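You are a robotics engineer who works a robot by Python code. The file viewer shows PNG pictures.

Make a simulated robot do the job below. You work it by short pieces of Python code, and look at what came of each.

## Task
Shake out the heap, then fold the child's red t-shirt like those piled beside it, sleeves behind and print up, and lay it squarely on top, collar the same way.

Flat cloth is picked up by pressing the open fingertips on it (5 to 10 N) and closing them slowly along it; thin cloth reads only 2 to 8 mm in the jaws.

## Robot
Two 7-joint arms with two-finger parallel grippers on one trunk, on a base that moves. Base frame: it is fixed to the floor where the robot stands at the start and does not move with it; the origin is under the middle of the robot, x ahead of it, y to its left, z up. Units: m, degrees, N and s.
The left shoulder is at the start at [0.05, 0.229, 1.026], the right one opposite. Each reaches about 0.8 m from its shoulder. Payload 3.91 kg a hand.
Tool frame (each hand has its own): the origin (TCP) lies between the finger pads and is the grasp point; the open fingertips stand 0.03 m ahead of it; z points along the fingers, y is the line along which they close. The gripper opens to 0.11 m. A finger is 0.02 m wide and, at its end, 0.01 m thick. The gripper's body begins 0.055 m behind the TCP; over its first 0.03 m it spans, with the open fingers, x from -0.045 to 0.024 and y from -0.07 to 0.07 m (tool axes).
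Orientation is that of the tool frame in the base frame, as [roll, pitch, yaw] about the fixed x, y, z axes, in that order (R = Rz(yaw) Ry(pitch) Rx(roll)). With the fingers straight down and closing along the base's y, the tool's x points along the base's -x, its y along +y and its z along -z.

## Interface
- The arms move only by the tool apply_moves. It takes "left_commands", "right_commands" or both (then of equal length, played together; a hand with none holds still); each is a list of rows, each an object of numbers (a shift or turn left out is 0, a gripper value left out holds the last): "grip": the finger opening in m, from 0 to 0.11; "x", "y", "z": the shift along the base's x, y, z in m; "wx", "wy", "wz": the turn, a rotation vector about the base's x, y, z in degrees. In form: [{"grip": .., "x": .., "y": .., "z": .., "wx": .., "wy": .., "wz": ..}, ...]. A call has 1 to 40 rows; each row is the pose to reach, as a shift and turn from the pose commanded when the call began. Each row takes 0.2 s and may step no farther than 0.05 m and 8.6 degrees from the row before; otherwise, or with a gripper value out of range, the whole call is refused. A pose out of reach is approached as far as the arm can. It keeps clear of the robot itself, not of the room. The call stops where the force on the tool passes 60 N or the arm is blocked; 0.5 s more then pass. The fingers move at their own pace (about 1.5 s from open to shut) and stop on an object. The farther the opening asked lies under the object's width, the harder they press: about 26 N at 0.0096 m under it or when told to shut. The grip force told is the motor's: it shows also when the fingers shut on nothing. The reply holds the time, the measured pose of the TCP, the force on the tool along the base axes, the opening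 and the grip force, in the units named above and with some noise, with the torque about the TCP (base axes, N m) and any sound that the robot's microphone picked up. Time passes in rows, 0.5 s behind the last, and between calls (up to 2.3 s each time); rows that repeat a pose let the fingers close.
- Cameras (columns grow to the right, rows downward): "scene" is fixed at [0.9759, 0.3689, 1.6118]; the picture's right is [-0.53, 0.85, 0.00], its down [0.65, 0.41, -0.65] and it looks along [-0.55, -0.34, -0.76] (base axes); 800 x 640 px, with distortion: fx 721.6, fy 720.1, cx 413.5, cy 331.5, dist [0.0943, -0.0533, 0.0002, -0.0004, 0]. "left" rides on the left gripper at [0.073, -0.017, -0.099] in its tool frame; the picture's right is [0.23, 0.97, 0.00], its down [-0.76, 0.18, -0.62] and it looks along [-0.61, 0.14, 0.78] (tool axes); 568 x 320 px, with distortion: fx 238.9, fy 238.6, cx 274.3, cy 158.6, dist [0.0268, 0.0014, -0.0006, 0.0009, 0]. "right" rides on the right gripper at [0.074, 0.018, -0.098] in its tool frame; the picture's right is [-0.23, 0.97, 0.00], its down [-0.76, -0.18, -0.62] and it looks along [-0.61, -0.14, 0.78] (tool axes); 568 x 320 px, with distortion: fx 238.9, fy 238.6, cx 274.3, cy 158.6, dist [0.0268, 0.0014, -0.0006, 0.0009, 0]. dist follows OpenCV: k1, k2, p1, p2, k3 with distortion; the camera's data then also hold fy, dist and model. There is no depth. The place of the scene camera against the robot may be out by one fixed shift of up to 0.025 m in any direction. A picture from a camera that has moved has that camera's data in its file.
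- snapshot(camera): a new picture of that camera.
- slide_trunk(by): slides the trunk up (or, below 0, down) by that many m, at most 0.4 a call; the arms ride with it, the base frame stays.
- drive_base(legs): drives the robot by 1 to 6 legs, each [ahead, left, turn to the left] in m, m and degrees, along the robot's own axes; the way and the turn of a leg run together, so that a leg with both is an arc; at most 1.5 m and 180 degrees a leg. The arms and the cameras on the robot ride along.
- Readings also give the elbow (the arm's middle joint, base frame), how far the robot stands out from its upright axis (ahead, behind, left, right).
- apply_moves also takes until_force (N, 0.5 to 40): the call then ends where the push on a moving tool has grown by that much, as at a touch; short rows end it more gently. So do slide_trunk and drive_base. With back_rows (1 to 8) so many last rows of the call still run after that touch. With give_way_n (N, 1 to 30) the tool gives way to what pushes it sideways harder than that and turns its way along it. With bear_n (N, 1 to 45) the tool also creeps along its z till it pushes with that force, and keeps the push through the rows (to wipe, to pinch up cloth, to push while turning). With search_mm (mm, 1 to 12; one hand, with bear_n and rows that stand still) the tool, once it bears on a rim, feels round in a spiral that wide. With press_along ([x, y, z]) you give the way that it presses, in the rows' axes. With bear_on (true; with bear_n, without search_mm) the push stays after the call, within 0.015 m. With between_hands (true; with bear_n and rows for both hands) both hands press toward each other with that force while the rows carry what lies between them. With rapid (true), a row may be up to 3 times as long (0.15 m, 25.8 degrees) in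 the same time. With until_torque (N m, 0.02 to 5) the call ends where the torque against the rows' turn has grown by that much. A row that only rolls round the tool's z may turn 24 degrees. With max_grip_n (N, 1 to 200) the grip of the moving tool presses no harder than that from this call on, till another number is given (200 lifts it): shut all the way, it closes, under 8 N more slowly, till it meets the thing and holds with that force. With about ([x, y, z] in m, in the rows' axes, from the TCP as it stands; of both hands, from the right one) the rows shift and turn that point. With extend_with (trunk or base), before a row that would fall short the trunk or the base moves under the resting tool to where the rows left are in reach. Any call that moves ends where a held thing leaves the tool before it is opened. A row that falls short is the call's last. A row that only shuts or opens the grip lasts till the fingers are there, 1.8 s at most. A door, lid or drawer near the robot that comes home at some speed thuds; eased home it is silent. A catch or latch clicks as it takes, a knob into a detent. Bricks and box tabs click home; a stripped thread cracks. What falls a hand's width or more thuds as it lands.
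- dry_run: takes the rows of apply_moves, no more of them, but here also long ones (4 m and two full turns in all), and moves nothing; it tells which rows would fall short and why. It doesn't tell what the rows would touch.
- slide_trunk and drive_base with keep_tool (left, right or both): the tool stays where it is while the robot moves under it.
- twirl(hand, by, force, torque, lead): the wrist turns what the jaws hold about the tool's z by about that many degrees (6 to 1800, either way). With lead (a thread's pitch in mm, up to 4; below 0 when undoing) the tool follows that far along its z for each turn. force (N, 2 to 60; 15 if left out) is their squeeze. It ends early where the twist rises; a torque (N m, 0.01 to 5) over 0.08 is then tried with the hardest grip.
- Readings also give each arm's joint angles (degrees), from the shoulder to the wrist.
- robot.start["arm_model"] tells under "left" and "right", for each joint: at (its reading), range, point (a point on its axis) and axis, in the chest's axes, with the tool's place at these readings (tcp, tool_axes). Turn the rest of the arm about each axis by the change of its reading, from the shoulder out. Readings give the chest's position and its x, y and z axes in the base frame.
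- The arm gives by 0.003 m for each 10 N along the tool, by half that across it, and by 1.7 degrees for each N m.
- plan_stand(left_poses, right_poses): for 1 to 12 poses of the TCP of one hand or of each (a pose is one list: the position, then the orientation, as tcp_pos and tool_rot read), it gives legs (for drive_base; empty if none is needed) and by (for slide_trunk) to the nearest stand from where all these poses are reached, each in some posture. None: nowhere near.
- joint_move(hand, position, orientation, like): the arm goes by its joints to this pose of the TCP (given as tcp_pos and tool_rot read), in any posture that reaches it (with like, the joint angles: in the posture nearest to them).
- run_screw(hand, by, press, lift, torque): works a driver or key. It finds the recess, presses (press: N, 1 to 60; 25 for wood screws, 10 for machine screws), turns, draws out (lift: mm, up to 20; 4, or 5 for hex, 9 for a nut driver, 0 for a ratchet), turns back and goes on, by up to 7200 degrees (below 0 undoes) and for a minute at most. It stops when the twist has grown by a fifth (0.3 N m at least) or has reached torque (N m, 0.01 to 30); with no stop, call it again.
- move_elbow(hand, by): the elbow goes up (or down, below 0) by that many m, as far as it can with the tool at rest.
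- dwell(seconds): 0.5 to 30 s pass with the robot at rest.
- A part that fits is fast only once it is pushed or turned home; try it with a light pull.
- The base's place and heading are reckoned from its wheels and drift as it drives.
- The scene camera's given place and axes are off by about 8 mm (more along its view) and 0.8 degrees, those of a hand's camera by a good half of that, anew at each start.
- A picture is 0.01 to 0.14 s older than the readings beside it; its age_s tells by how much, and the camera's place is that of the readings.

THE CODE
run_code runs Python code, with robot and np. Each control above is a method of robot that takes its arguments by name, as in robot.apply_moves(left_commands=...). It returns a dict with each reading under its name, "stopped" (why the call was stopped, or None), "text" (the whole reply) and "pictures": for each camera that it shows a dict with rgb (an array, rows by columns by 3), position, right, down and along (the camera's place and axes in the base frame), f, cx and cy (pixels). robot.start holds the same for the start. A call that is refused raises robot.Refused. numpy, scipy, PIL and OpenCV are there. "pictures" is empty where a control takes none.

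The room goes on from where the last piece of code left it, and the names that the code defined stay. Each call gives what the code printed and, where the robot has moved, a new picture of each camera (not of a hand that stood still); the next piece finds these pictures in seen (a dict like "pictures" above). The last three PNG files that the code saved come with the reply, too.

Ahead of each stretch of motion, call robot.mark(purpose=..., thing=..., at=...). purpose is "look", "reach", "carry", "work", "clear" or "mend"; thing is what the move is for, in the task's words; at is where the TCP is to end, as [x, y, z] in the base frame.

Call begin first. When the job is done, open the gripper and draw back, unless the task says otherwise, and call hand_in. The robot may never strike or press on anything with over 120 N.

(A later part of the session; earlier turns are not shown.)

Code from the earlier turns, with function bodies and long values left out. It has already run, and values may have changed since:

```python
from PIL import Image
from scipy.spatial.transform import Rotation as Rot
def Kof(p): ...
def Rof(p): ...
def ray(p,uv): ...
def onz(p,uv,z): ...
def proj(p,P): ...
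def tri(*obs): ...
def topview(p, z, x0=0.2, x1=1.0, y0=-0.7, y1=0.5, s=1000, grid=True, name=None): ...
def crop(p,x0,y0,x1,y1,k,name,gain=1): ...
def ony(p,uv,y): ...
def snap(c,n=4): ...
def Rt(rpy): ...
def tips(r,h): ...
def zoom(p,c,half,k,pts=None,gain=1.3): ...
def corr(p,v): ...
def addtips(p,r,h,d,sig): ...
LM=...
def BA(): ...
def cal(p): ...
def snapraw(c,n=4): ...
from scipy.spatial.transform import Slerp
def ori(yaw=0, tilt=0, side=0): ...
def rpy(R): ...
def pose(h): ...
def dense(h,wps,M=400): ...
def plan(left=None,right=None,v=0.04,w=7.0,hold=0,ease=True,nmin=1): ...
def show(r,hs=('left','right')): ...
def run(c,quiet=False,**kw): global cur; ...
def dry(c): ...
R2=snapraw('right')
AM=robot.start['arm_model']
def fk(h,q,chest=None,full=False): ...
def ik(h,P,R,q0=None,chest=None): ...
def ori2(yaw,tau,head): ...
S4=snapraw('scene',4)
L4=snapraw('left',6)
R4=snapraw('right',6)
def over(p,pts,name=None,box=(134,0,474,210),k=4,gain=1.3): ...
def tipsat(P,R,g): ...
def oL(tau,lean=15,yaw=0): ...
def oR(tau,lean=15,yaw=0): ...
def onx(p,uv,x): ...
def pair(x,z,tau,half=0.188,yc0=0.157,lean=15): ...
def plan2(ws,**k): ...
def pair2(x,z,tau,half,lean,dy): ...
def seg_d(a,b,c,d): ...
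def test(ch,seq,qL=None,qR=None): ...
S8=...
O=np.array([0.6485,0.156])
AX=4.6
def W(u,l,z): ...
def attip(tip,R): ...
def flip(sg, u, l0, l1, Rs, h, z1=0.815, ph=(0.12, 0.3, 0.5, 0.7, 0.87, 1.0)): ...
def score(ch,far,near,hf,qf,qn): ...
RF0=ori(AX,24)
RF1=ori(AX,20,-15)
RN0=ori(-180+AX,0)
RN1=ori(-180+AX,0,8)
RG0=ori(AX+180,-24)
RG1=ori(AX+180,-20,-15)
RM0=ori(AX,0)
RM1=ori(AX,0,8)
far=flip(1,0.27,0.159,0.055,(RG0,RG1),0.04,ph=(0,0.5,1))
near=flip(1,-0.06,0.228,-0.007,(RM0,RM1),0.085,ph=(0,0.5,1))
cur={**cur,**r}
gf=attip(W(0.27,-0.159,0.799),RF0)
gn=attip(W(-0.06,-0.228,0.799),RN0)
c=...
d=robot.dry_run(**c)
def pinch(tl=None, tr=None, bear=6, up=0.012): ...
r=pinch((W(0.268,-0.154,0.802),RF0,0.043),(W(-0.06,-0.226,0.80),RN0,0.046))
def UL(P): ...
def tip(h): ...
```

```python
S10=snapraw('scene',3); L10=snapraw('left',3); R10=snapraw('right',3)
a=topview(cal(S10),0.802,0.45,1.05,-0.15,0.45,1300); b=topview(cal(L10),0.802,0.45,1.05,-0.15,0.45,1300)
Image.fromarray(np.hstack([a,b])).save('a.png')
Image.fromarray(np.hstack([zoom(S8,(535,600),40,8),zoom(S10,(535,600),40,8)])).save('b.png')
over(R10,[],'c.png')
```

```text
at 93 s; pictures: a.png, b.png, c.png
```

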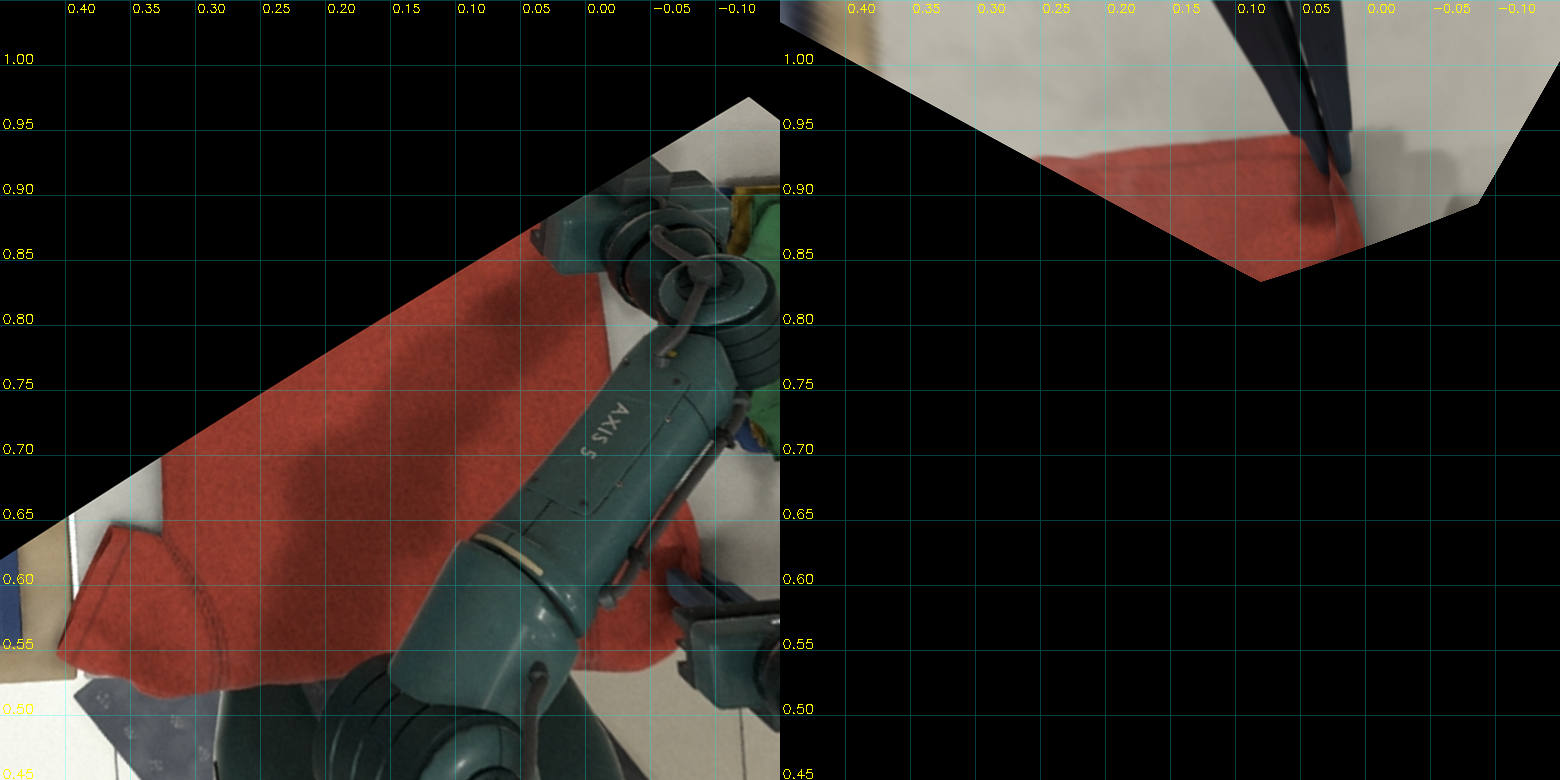

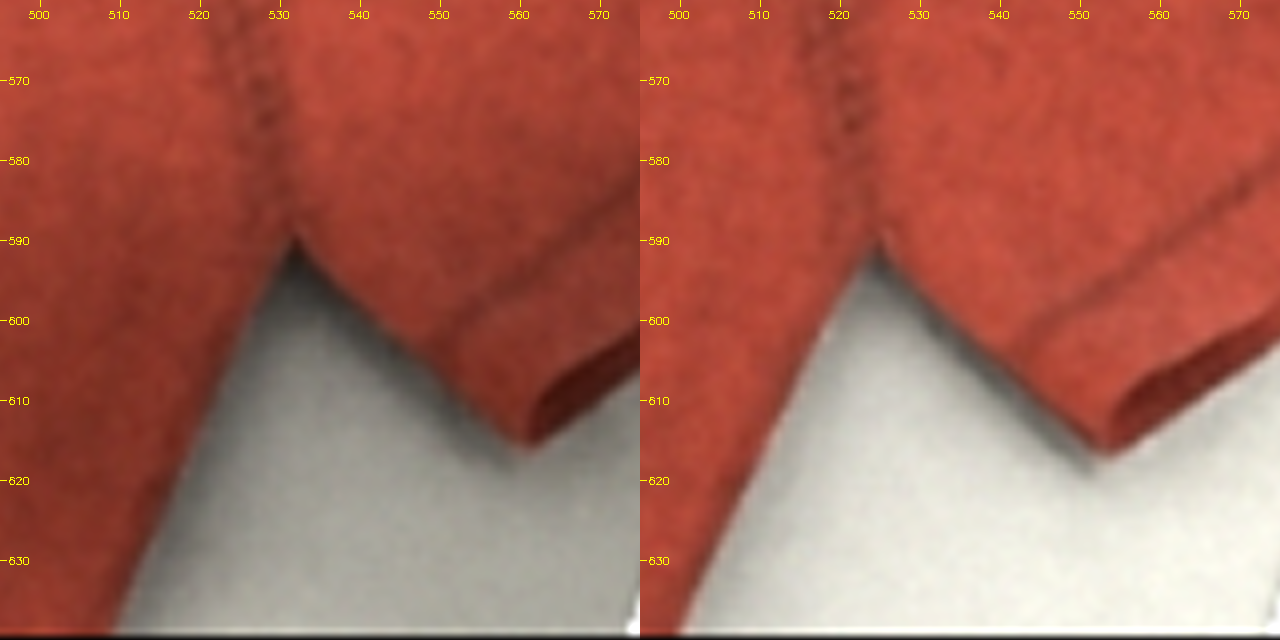

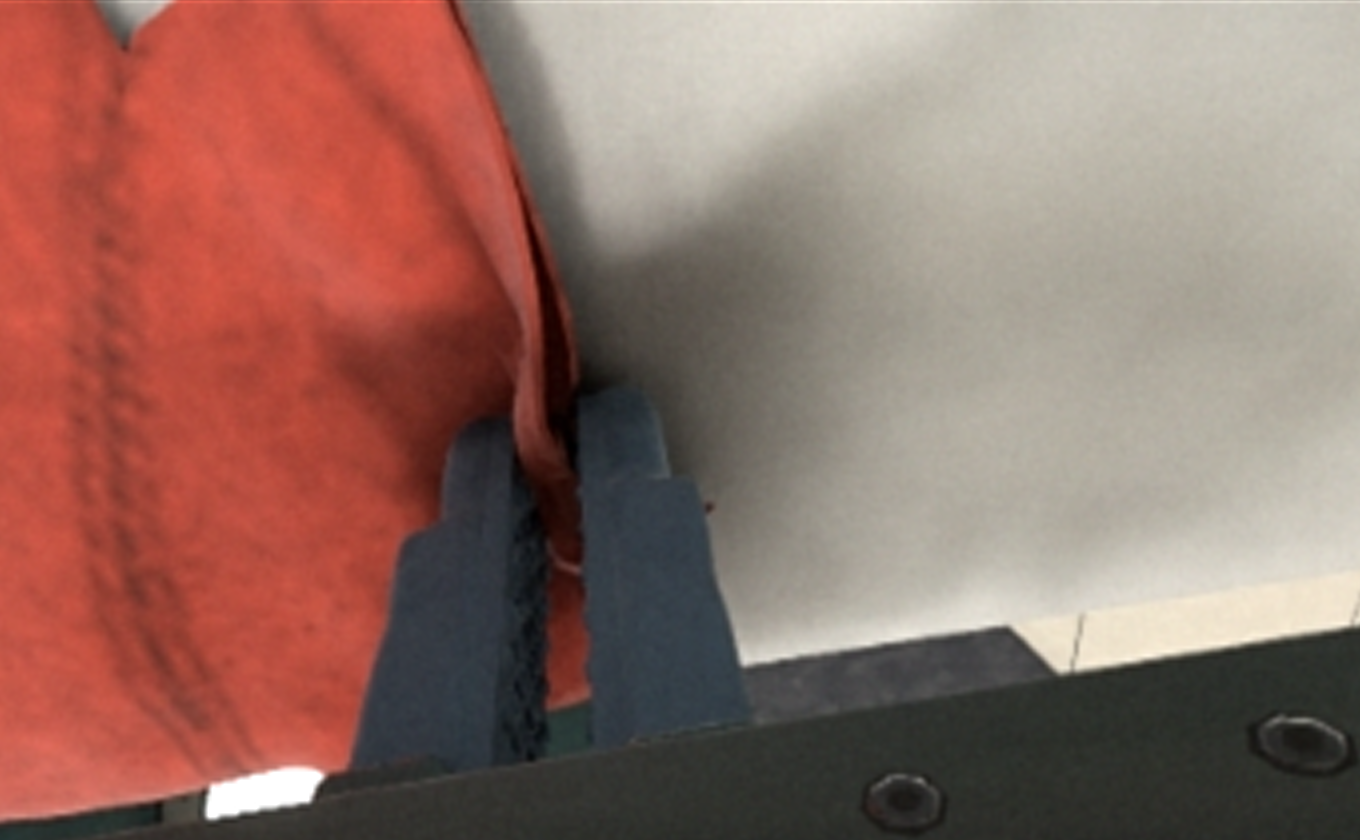

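```python
robot.mark(purpose='work',thing="fold the red t-shirt's right side and sleeve onto its back",at=W(-0.06,0.01,0.85).tolist())
rows=[dict(z=0.002,grip=0.0)]*3
r=run({'left_commands':rows,'right_commands':rows})
if r['right_grip_force']>15 and r['left_grip_force']>15 and min(r['right_finger_gap'],r['left_finger_gap'])>0.0012:
    far=flip(-1,0.271,0.154,0.070,(RF0,RF1),0.040,z1=0.820); near=flip(-1,-0.06,0.2253,-0.010,(RN0,RN1),0.085,z1=0.818)
    c=plan(left=far,right=near,v=0.022)
    d=robot.dry_run(**c); print(len(c['left_commands']),d['text'])
    if 'every row' in d['text']:
        r=run(c); print(UL(tip('left')),UL(tip('right')))
```

```text
t 94.1 stopped None base [0.3, 0.0796, 0.2] chest z 1.1468
  left [0.9179, 0.023, 0.8292] [-180.0, 24.0, -175.6] F [-0.4, 0.7, 3.7] gap 0.0035 gf 9.0 q [82.4, -13.3, -114.9, 37.4, 81.3, -57.8, 64.3] el [0.6431, 0.221, 1.099]
  right [0.6072, -0.0737, 0.8335] [-179.7, 0.1, 4.7] F [-0.6, -0.1, 3.1] gap 0.0028 gf 19.8 q [86.1, 45.6, -113.6, 129.7, -109.5, 71.6, 83.2] el [0.5781, -0.3568, 1.123]
at 94 s; pictures: scene, right
```

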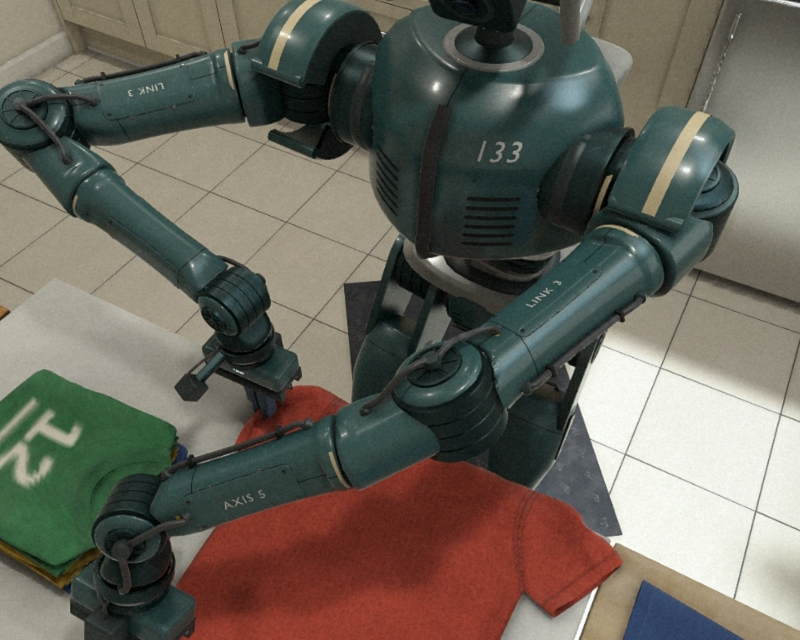

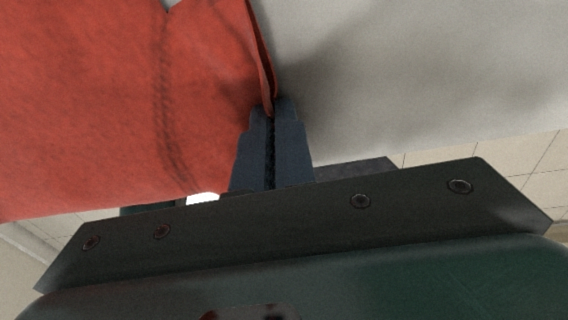

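```python
far=flip(-1,0.271,0.154,0.070,(RF0,RF1),0.040,z1=0.820); near=flip(-1,-0.06,0.2253,-0.010,(RN0,RN1),0.085,z1=0.818)
c=plan(left=far,right=near,v=0.022)
d=robot.dry_run(**c); print(len(c['left_commands']),d['text'])
if 'every row' in d['text']:
    r=run(c); print(UL(tip('left')),UL(tip('right')))
    S11=snapraw('scene',3); topview(cal(S11),0.808,0.45,1.0,-0.15,0.45,1800,name='a.png')
```

```text
16 every row is in reach
t 97.7 stopped None base [0.3, 0.0796, 0.2] chest z 1.1452
  left [0.9139, 0.1153, 0.8458] [-165.2, 20.1, -175.3] F [-0.2, 0.0, 0.4] gap 0.0034 gf 8.6 q [86.3, 13.8, -109.5, 65.2, 85.2, -46.8, 58.6] el [0.653, 0.365, 1.1187]
  right [0.5873, 0.1643, 0.8466] [171.9, 0.0, 4.5] F [-0.2, 0.0, 0.2] gap 0.0027 gf 19.1 q [85.9, -7.3, -107.0, 98.7, -94.9, 82.3, 102.7] el [0.6529, -0.0902, 1.1168]
[ 0.2713 -0.0695  0.8186] [-0.0603  0.009   0.8169]
at 98 s; pictures: scene, right, left, a.png
```

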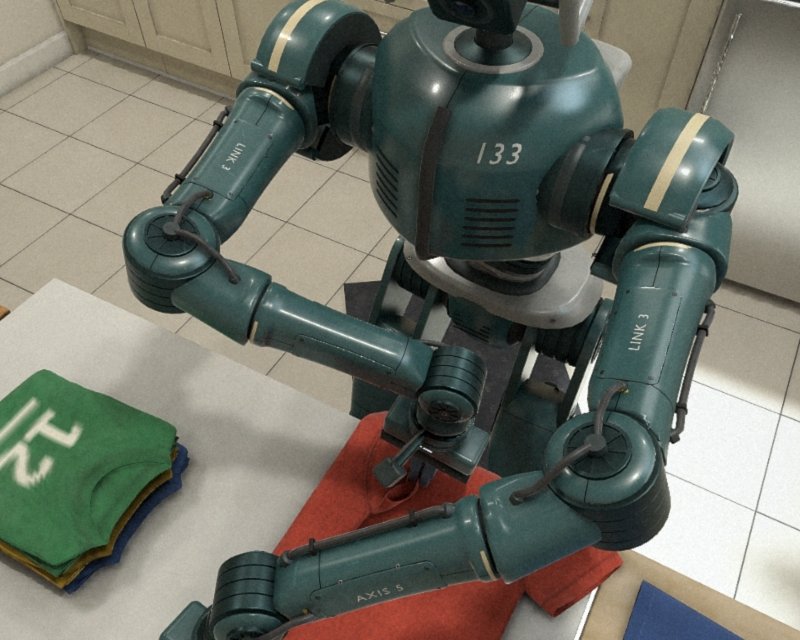

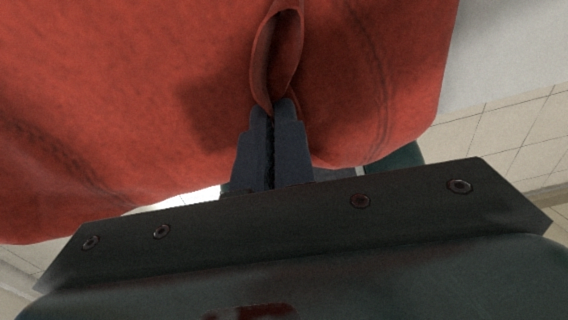

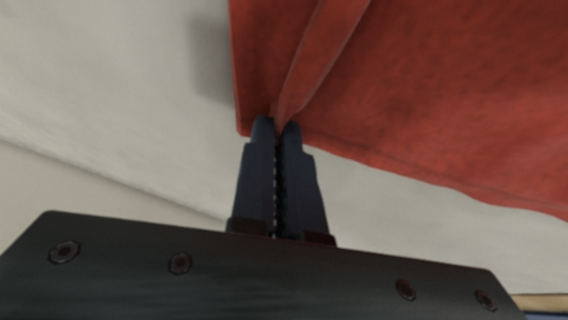

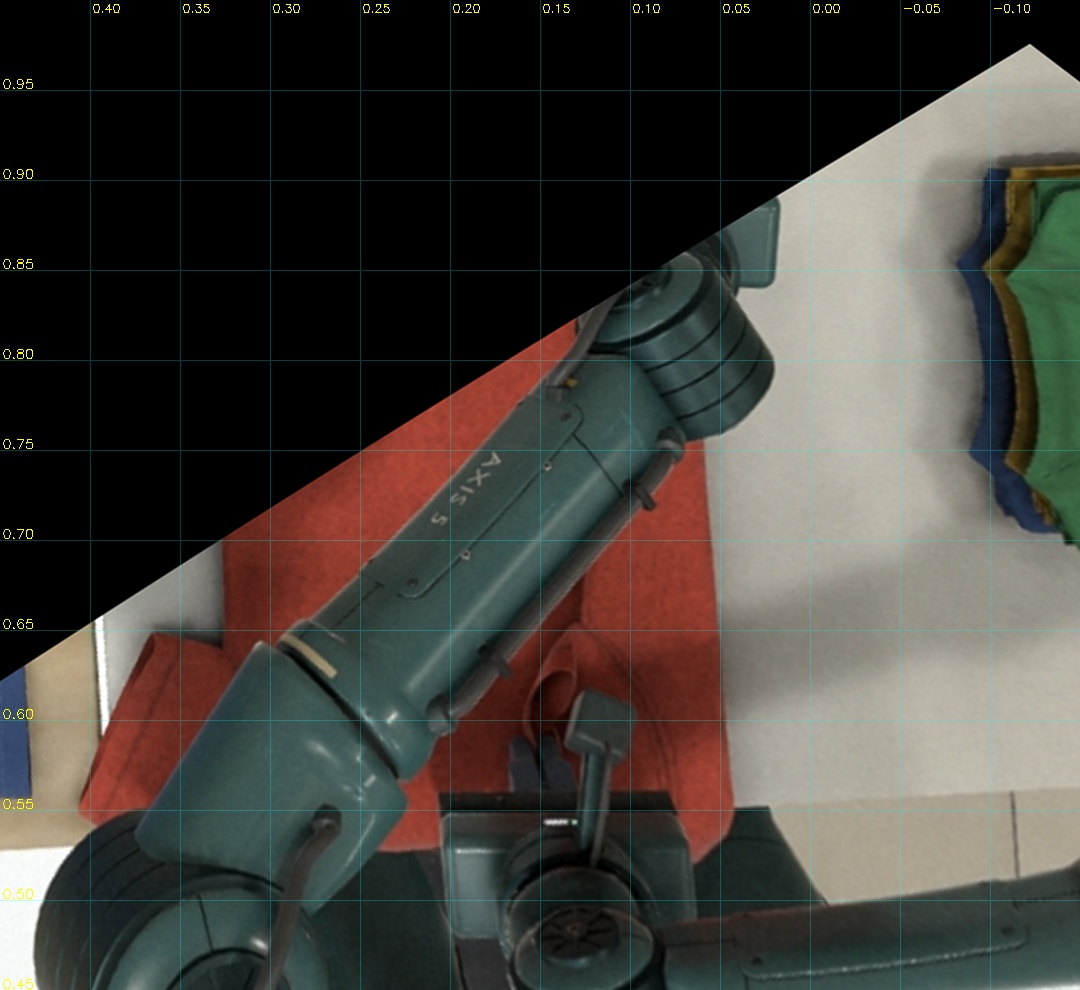

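```python
L11=snapraw('left',3); R11=snapraw('right',3)
for uv in [(238,133),(233,70),(229,5)]: print(onz(cal(L11),uv,0.806).round(3),UL(onz(cal(L11),uv,0.806)))
a=topview(cal(L11),0.806,0.8,1.0,0.0,0.3,2500); b=topview(cal(R11),0.806,0.48,0.68,0.0,0.3,2500)
Image.fromarray(np.clip(np.hstack([a,b])*1.5,0,255).astype(np.uint8)).save('a.png')
```

```text
[0.958 0.083 0.806] [ 0.3027 -0.0977  0.806 ]
[0.904 0.075 0.806] [ 0.248  -0.1009  0.806 ]
[0.871 0.071 0.806] [ 0.2154 -0.1022  0.806 ]
Traceback (most recent call last):
  File "code47", line 5, in <module>
    Image.fromarray(np.clip(np.hstack([a,b])*1.5,0,255).astype(np.uint8)).save('a.png')
                            ~~~~~~~~~^^^^^^^
ValueError: all the input array dimensions except for the concatenation axis must match exactly, but along dimension 0, the array at index 0 has size 499 and the array at index 1 has size 500
at 98 s; pictures: none, as the robot has not moved
```

```python
pl,Rl=pose('left');pr,Rr=pose('right')
robot.mark(purpose='clear',thing="the folded right side of the red t-shirt",at=(pr+[0,0.02,0.05]).tolist())
c=plan(left=[(pl+[0,0.010,0.001],None,0.03)],right=[(pr+[0,0.010,0.001],None,0.03)],nmin=3,hold=1,ease=False); r=run(c,quiet=True)
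c=plan(left=[(pl+[-0.01,0.03,0.05],None,0.035),([0.82,0.25,0.99],ori(-45,10),0.046),([0.68,0.23,1.0],ori(-120,0),0.046)],
       right=[(pr+[0,0.02,0.05],None,0.035),([0.63,0.02,1.0],ori(-180,0),0.046),([0.76,0.01,1.04],ori(-185,-15),0.046)],w=8)
d=robot.dry_run(**c); print(len(c['left_commands']),d['text'])
if 'every row' in d['text']:
    robot.mark(purpose='reach',thing="the left cuff and hem corner of the red t-shirt",at=[0.57,0.37,0.83])
    r=run(c)
    S12=snapraw('scene',3); L12=snapraw('left',3); R12=snapraw('right',3)
    Image.fromarray(np.hstack([topview(cal(p),0.806,0.45,1.05,-0.05,0.45,1100) for p in (S12,L12,R12)])).save('a.png')
```

```text
18 every row is in reach
t 103.0 stopped None base [0.3, 0.0796, 0.2] chest z 1.1469
  left [0.6793, 0.2302, 1.0006] [-180.0, 0.0, 60.2] F [0.1, 0.0, 0.1] gap 0.0447 gf 0.1 q [108.4, 44.0, -102.4, 119.3, 101.7, -84.1, -46.6] el [0.5749, 0.5109, 1.217]
  right [0.76, 0.0099, 1.0404] [-179.7, -14.9, -5.0] F [-0.5, -0.1, 0.1] gap 0.0456 gf 0.0 q [102.2, 27.7, -90.2, 104.8, -92.9, 90.2, 82.1] el [0.6269, -0.2748, 1.207]
at 103 s; pictures: scene, right, left, a.png
```

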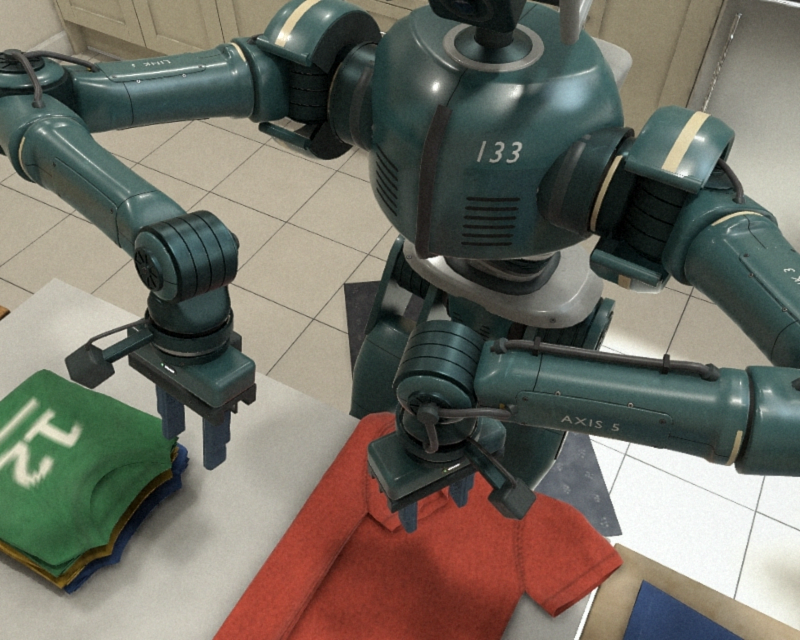

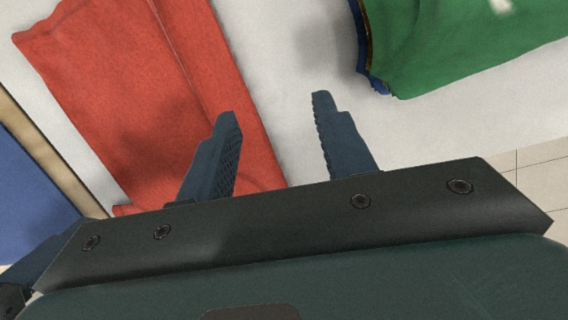

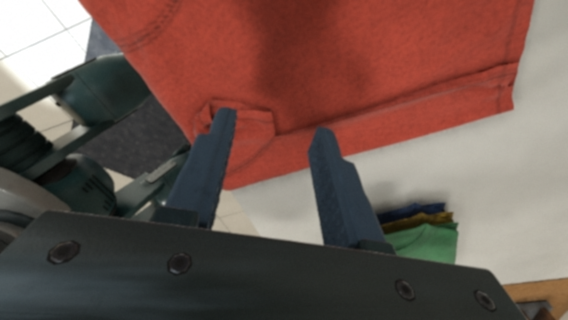

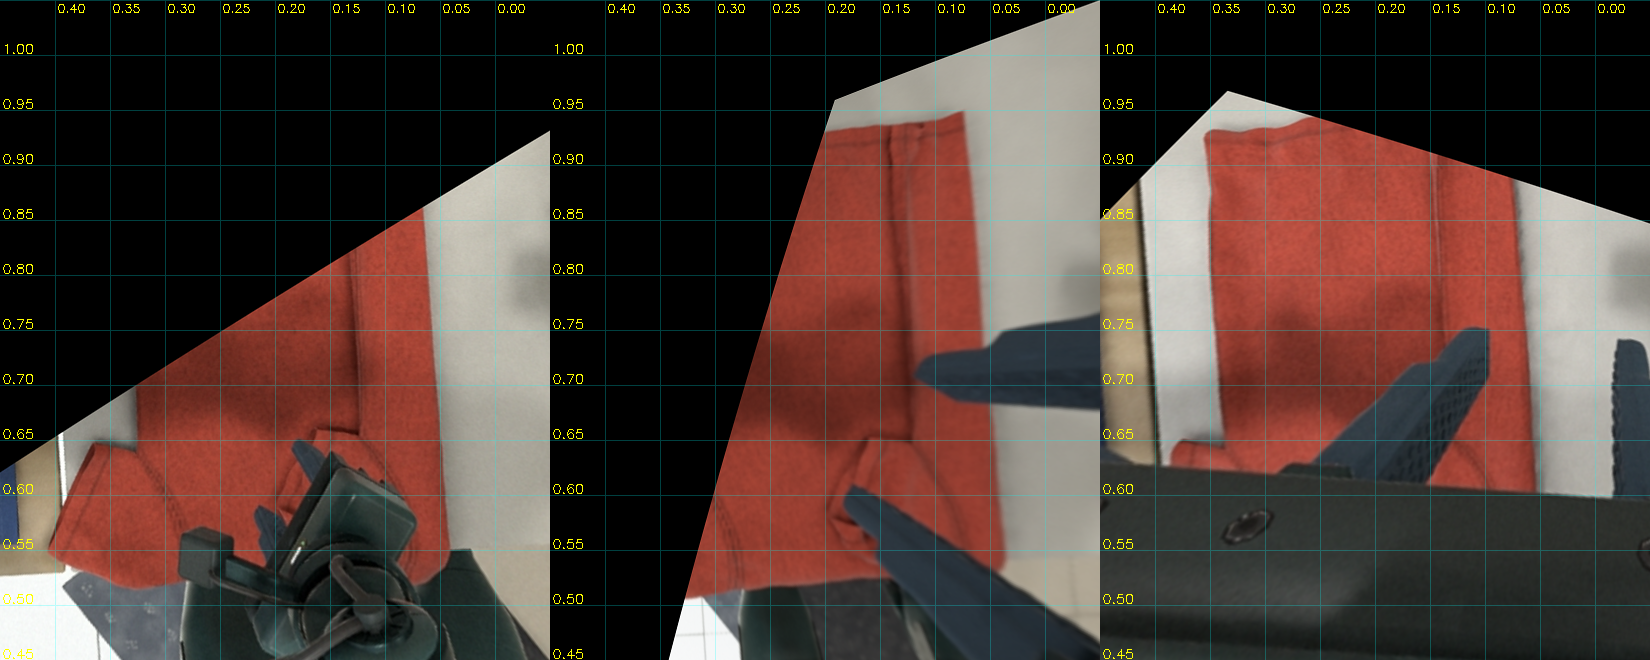

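```python
r=robot.drive_base(legs=[[0.0,0.05,22]]); cur={**cur,**r}; show(r)
S13=snapraw('scene',3); L13=snapraw('left',3); R13=snapraw('right',3)
Image.fromarray(np.hstack([topview(cal(p),0.804,0.45,1.05,-0.0,0.45,1200) for p in (S13,L13,R13)])).save('a.png')
```

```text
t 104.6 stopped None base [0.2912, 0.1341, 22.4] chest z 1.147
  left [0.5858, 0.4111, 1.0001] [-180.0, 0.0, 82.4] F [0.0, 0.1, 0.2] gap 0.0447 gf 0.0 q [108.3, 44.0, -102.4, 119.3, 101.6, -84.0, -46.6] el [0.382, 0.6318, 1.217]
  right [0.7437, 0.2373, 1.04] [179.8, -15.2, 17.3] F [-0.1, 0.0, -0.2] gap 0.0456 gf 0.1 q [102.3, 27.5, -90.4, 104.8, -93.2, 90.4, 82.2] el [0.727, -0.075, 1.2081]
at 105 s; pictures: scene, right, left, a.png
```

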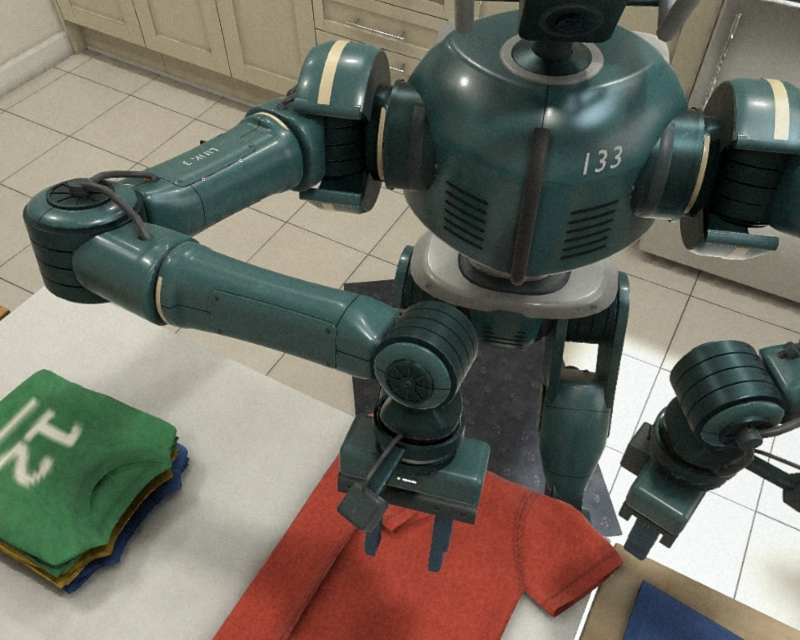

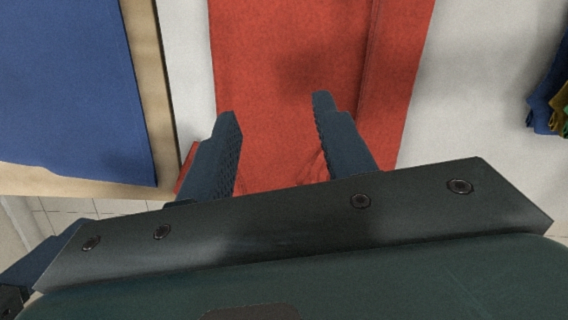

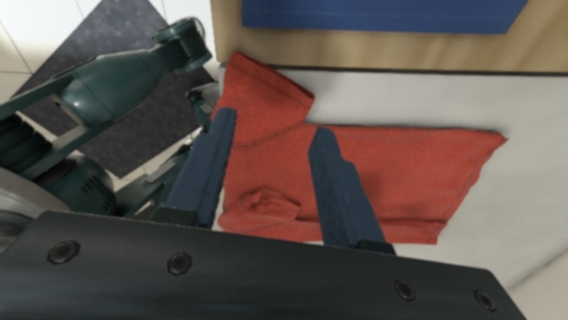

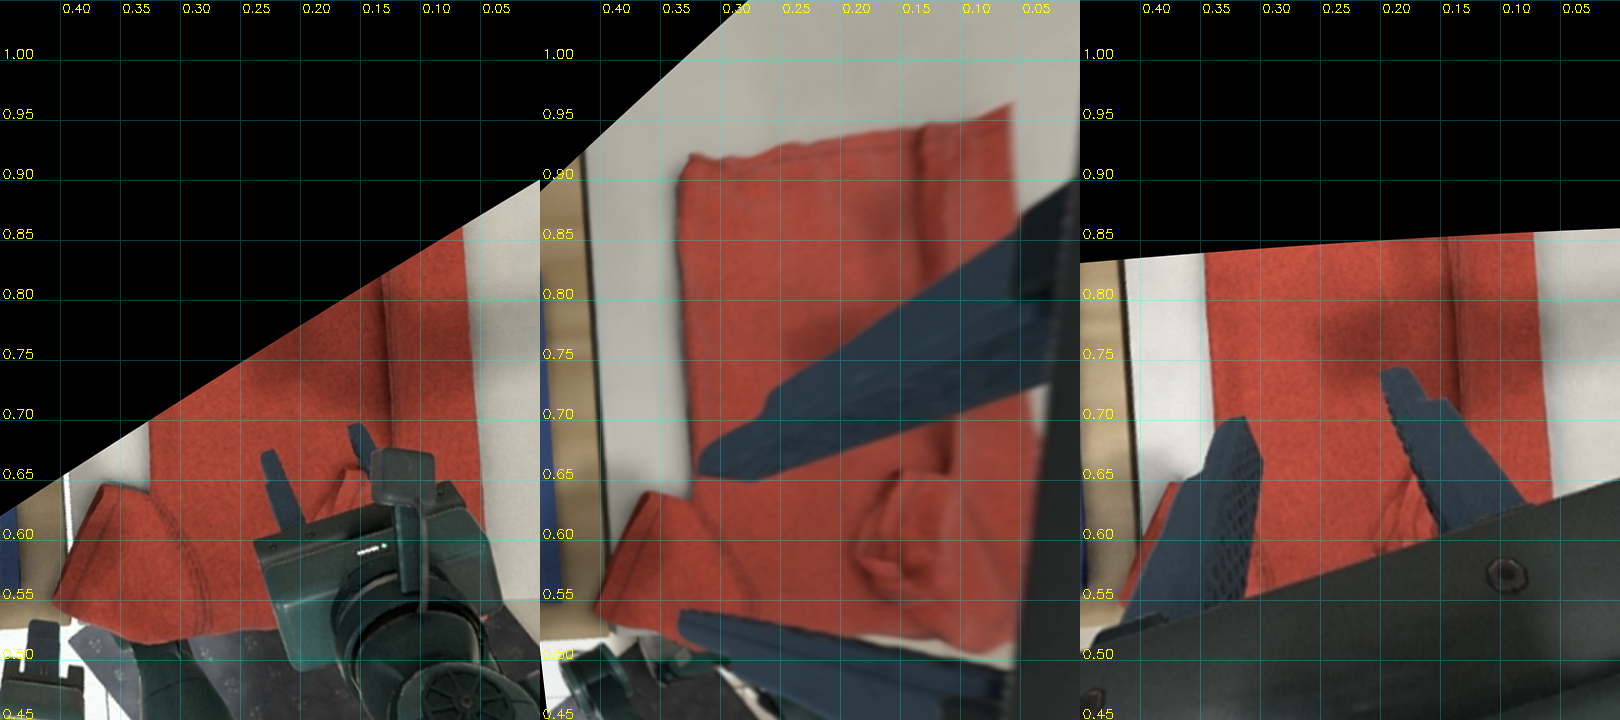

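```python
tl=[zoom(L13,(262,205),45,6,gain=1.5),zoom(L12,(235,135),45,6,gain=1.5),zoom(S12,(395,515),45,6,gain=1.7)]
Image.fromarray(np.hstack(tl)).save('a.png')
tl=[]
for p,c in [(S13,(553,612)),(L13,(313,100)),(R13,(195,145)),(S13,(620,563)),(L13,(235,55)),(R13,(175,192)),(L13,(243,25)),(R13,(157,186)),(R12,(15,37)),(L13,(503,138)),(L12,(513,108)),(L13,(437,240))]:
    tl.append(zoom(p,c,20,9,gain=1.2))
Image.fromarray(np.vstack([np.hstack(tl[i:i+4]) for i in (0,4,8)])).save('b.png')
```

```text
at 105 s; pictures: a.png, b.png
```

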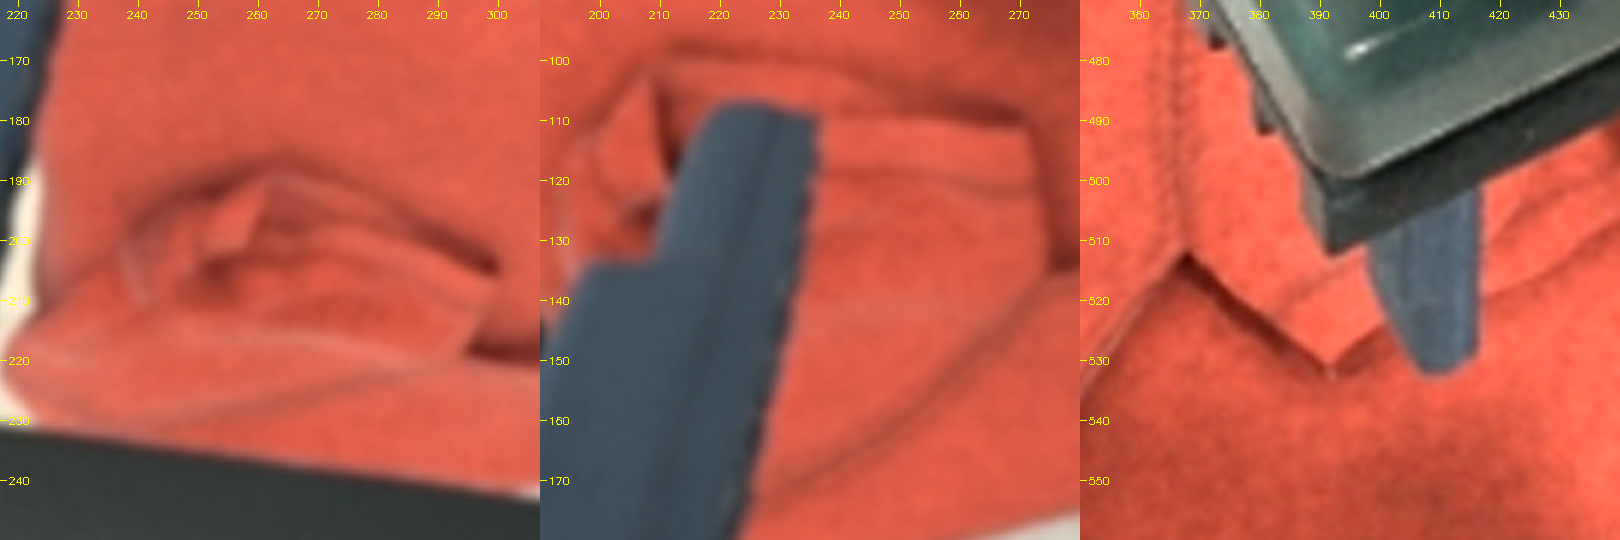

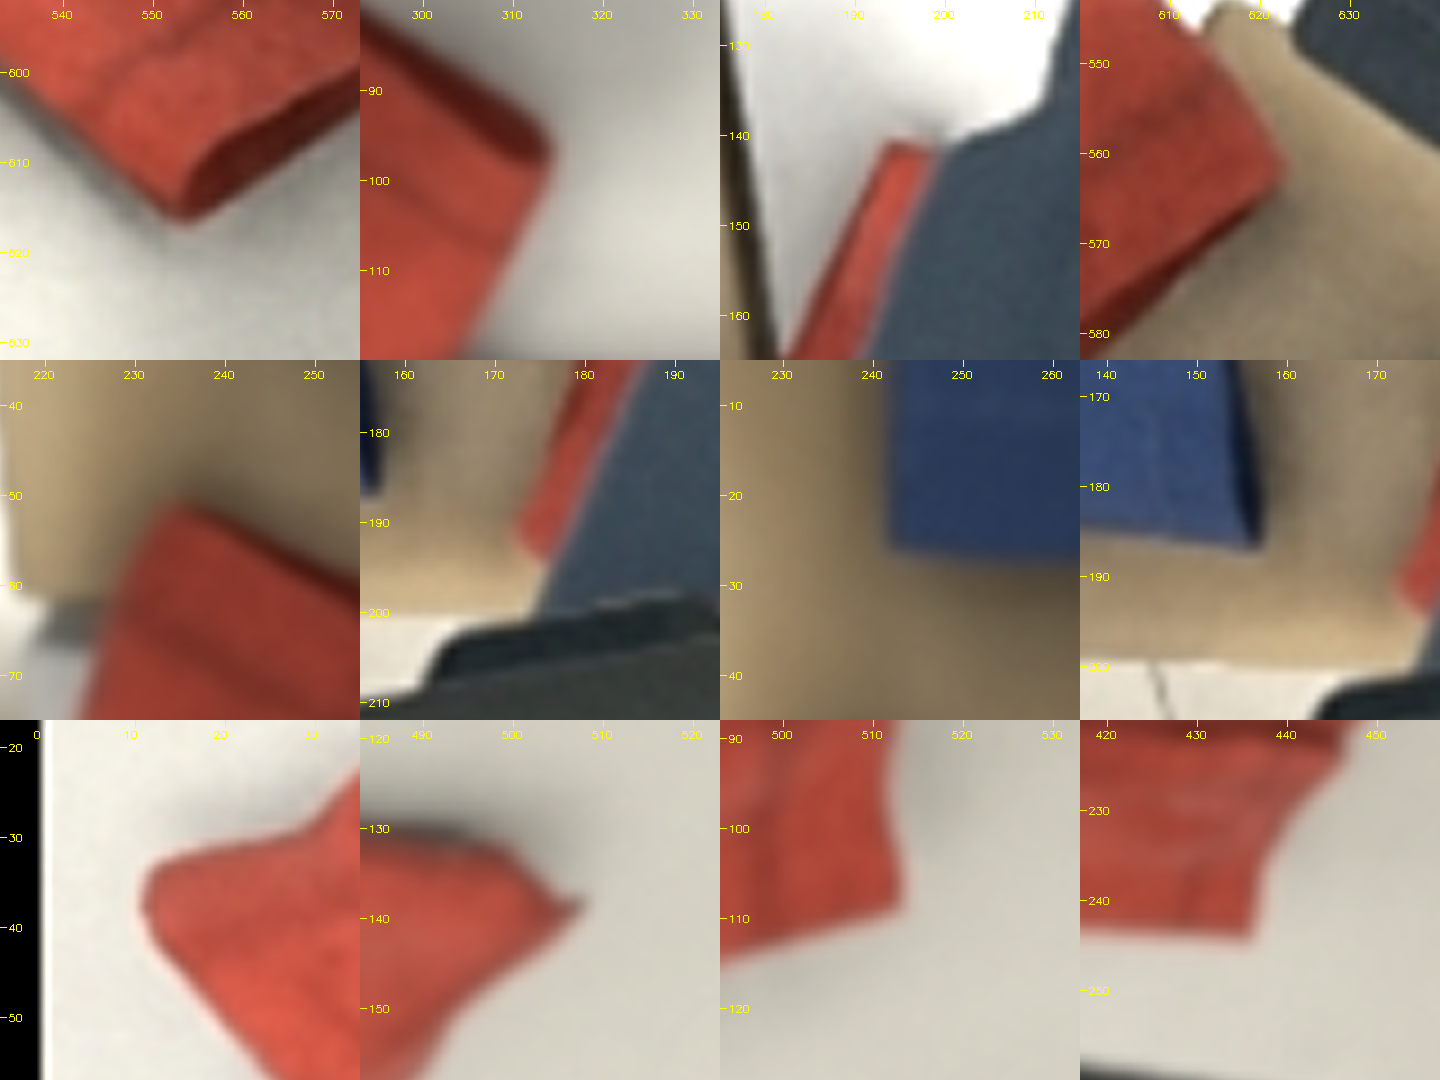

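```python
LM['b1']=(LM['b1'][0]+[(L13,(241.7,26)),(R13,(157.3,187))],0.004)
LM['c1']=([(S13,(553.5,616.5)),(L13,(314.5,97)),(R13,(194,141))],0.006)
LM['c2']=([(S13,(623,562)),(L13,(234.5,51)),(R13,(172,191))],None)
LM['c3']=([(L4,(185,183.5)),(R4,(308.5,36)),(S4,(250,538))],None)
LM['c4']=([(L4,(238.5,194.5)),(R4,(219.5,30.5)),(S4,(175,603))],None)
LM['c5']=([(L4,(280,65)),(R4,(259.2,180))],None)
LM['c6']=([(L4,(214.3,104.7)),(R4,(296,156)),(S4,(347,634))],None)
LM['h1']=(LM['h1'][0]+[(R2,(282.7,149))],None)
LM['c7']=([(L13,(300.5,206)),(L12,(271,111)),(S12,(392,532))],None)
ZT_touch=0.799
CAL,ZT=BA()
Image.fromarray(np.hstack([topview(cal(p),0.804,0.45,1.05,-0.0,0.45,1200) for p in (S13,L13,R12)])).save('a.png')
```

```text
rms 0.78 zt 0.8005
scene [-0.32 -0.28  0.52] [ 0.016  -0.001  -0.0058]
left [ 0.4  -0.79  0.63] [-0.0005 -0.0058  0.0046]
right [ 0.03 -0.55  0.91] [-0.0006  0.0063  0.0014]
tNL [0.5216 0.3877 0.7997]
tNR [ 0.5905 -0.5032  0.8016]
b1 [0.5506 0.4344 0.8054]
b2 [0.8293 0.4573 0.8045]
g1 [ 0.7936 -0.199   0.8623]
g2 [ 0.7703 -0.2562  0.8661]
h1 [0.795  0.0802 0.8522]
h2 [0.6161 0.0555 0.8054]
h3 [0.7452 0.2482 0.8048]
h4 [0.7453 0.172  0.8678]
c1 [0.6447 0.3665 0.807 ]
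c2 [0.5441 0.4087 0.8055]
c3 [0.7554 0.0313 0.8137]
c4 [0.856  0.0102 0.8137]
c5 [0.8675 0.2676 0.8153]
c6 [0.7886 0.1993 0.8286]
c7 [0.6604 0.1672 0.8176]
at 105 s; pictures: a.png
```

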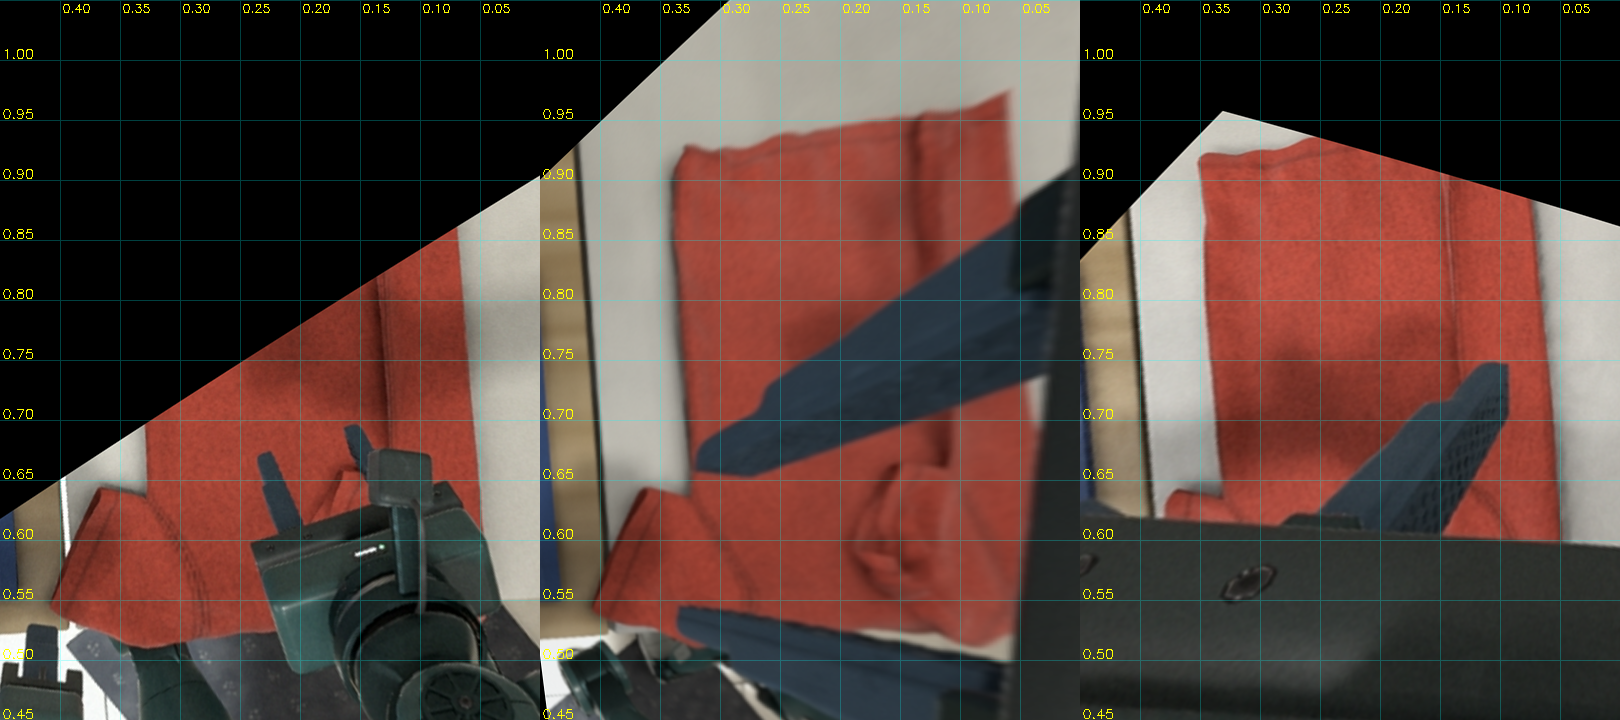

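```python
O=np.array([0.652,0.151]); AX=4.4
RG0=ori(AX+180,-24); RG1=ori(AX+180,-20,-15); RM0=ori(AX-180-18,0); RM1=ori(AX-180+18,0,-8)
tf=W(0.260,0.159,0.802); tn=W(-0.052,0.229,0.80)
gf=attip(tf,RG0); gn=attip(tn,RM0)
c=plan(right=[([0.85,0.30,0.97],ori(AX+180,-22),0.043),(gf+[-0.008,0,0.04],RG0,0.043)],left=[(gn+[0.0,0.01,0.10],ori(-160,0),0.046),(gn+[0,0,0.04],RM0,0.046)],v=0.04,w=8)
d=robot.dry_run(**c); print(len(c['left_commands']),d['text'])
if 'every row' in d['text']:
    robot.mark(purpose='reach',thing="the left cuff and hem corner of the red t-shirt",at=gn.tolist())
    r=run(c)
    L14=snapraw('left');R14=snapraw('right')
    over(L14,tipsat(gn,RM0,0.046),'a.png');over(R14,tipsat(gf,RG0,0.043),'b.png')
```

```text
13 every row is in reach
t 107.8 stopped None base [0.2911, 0.1344, 22.4] chest z 1.1434
  left [0.5818, 0.3762, 0.8698] [-180.0, -0.2, -13.6] F [-0.1, -0.2, 0.4] gap 0.0447 gf 0.0 q [92.8, 36.9, -109.8, 119.3, 82.8, -73.0, -132.8] el [0.424, 0.617, 1.1491]
  right [0.8785, 0.3297, 0.8693] [-179.9, -24.2, 4.3] F [-0.1, -0.2, -0.2] gap 0.0426 gf 0.1 q [84.4, 5.4, -101.3, 59.0, -113.0, 70.7, 78.8] el [0.712, 0.0439, 1.1099]
at 108 s; pictures: scene, right, left, a.png, b.png
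```

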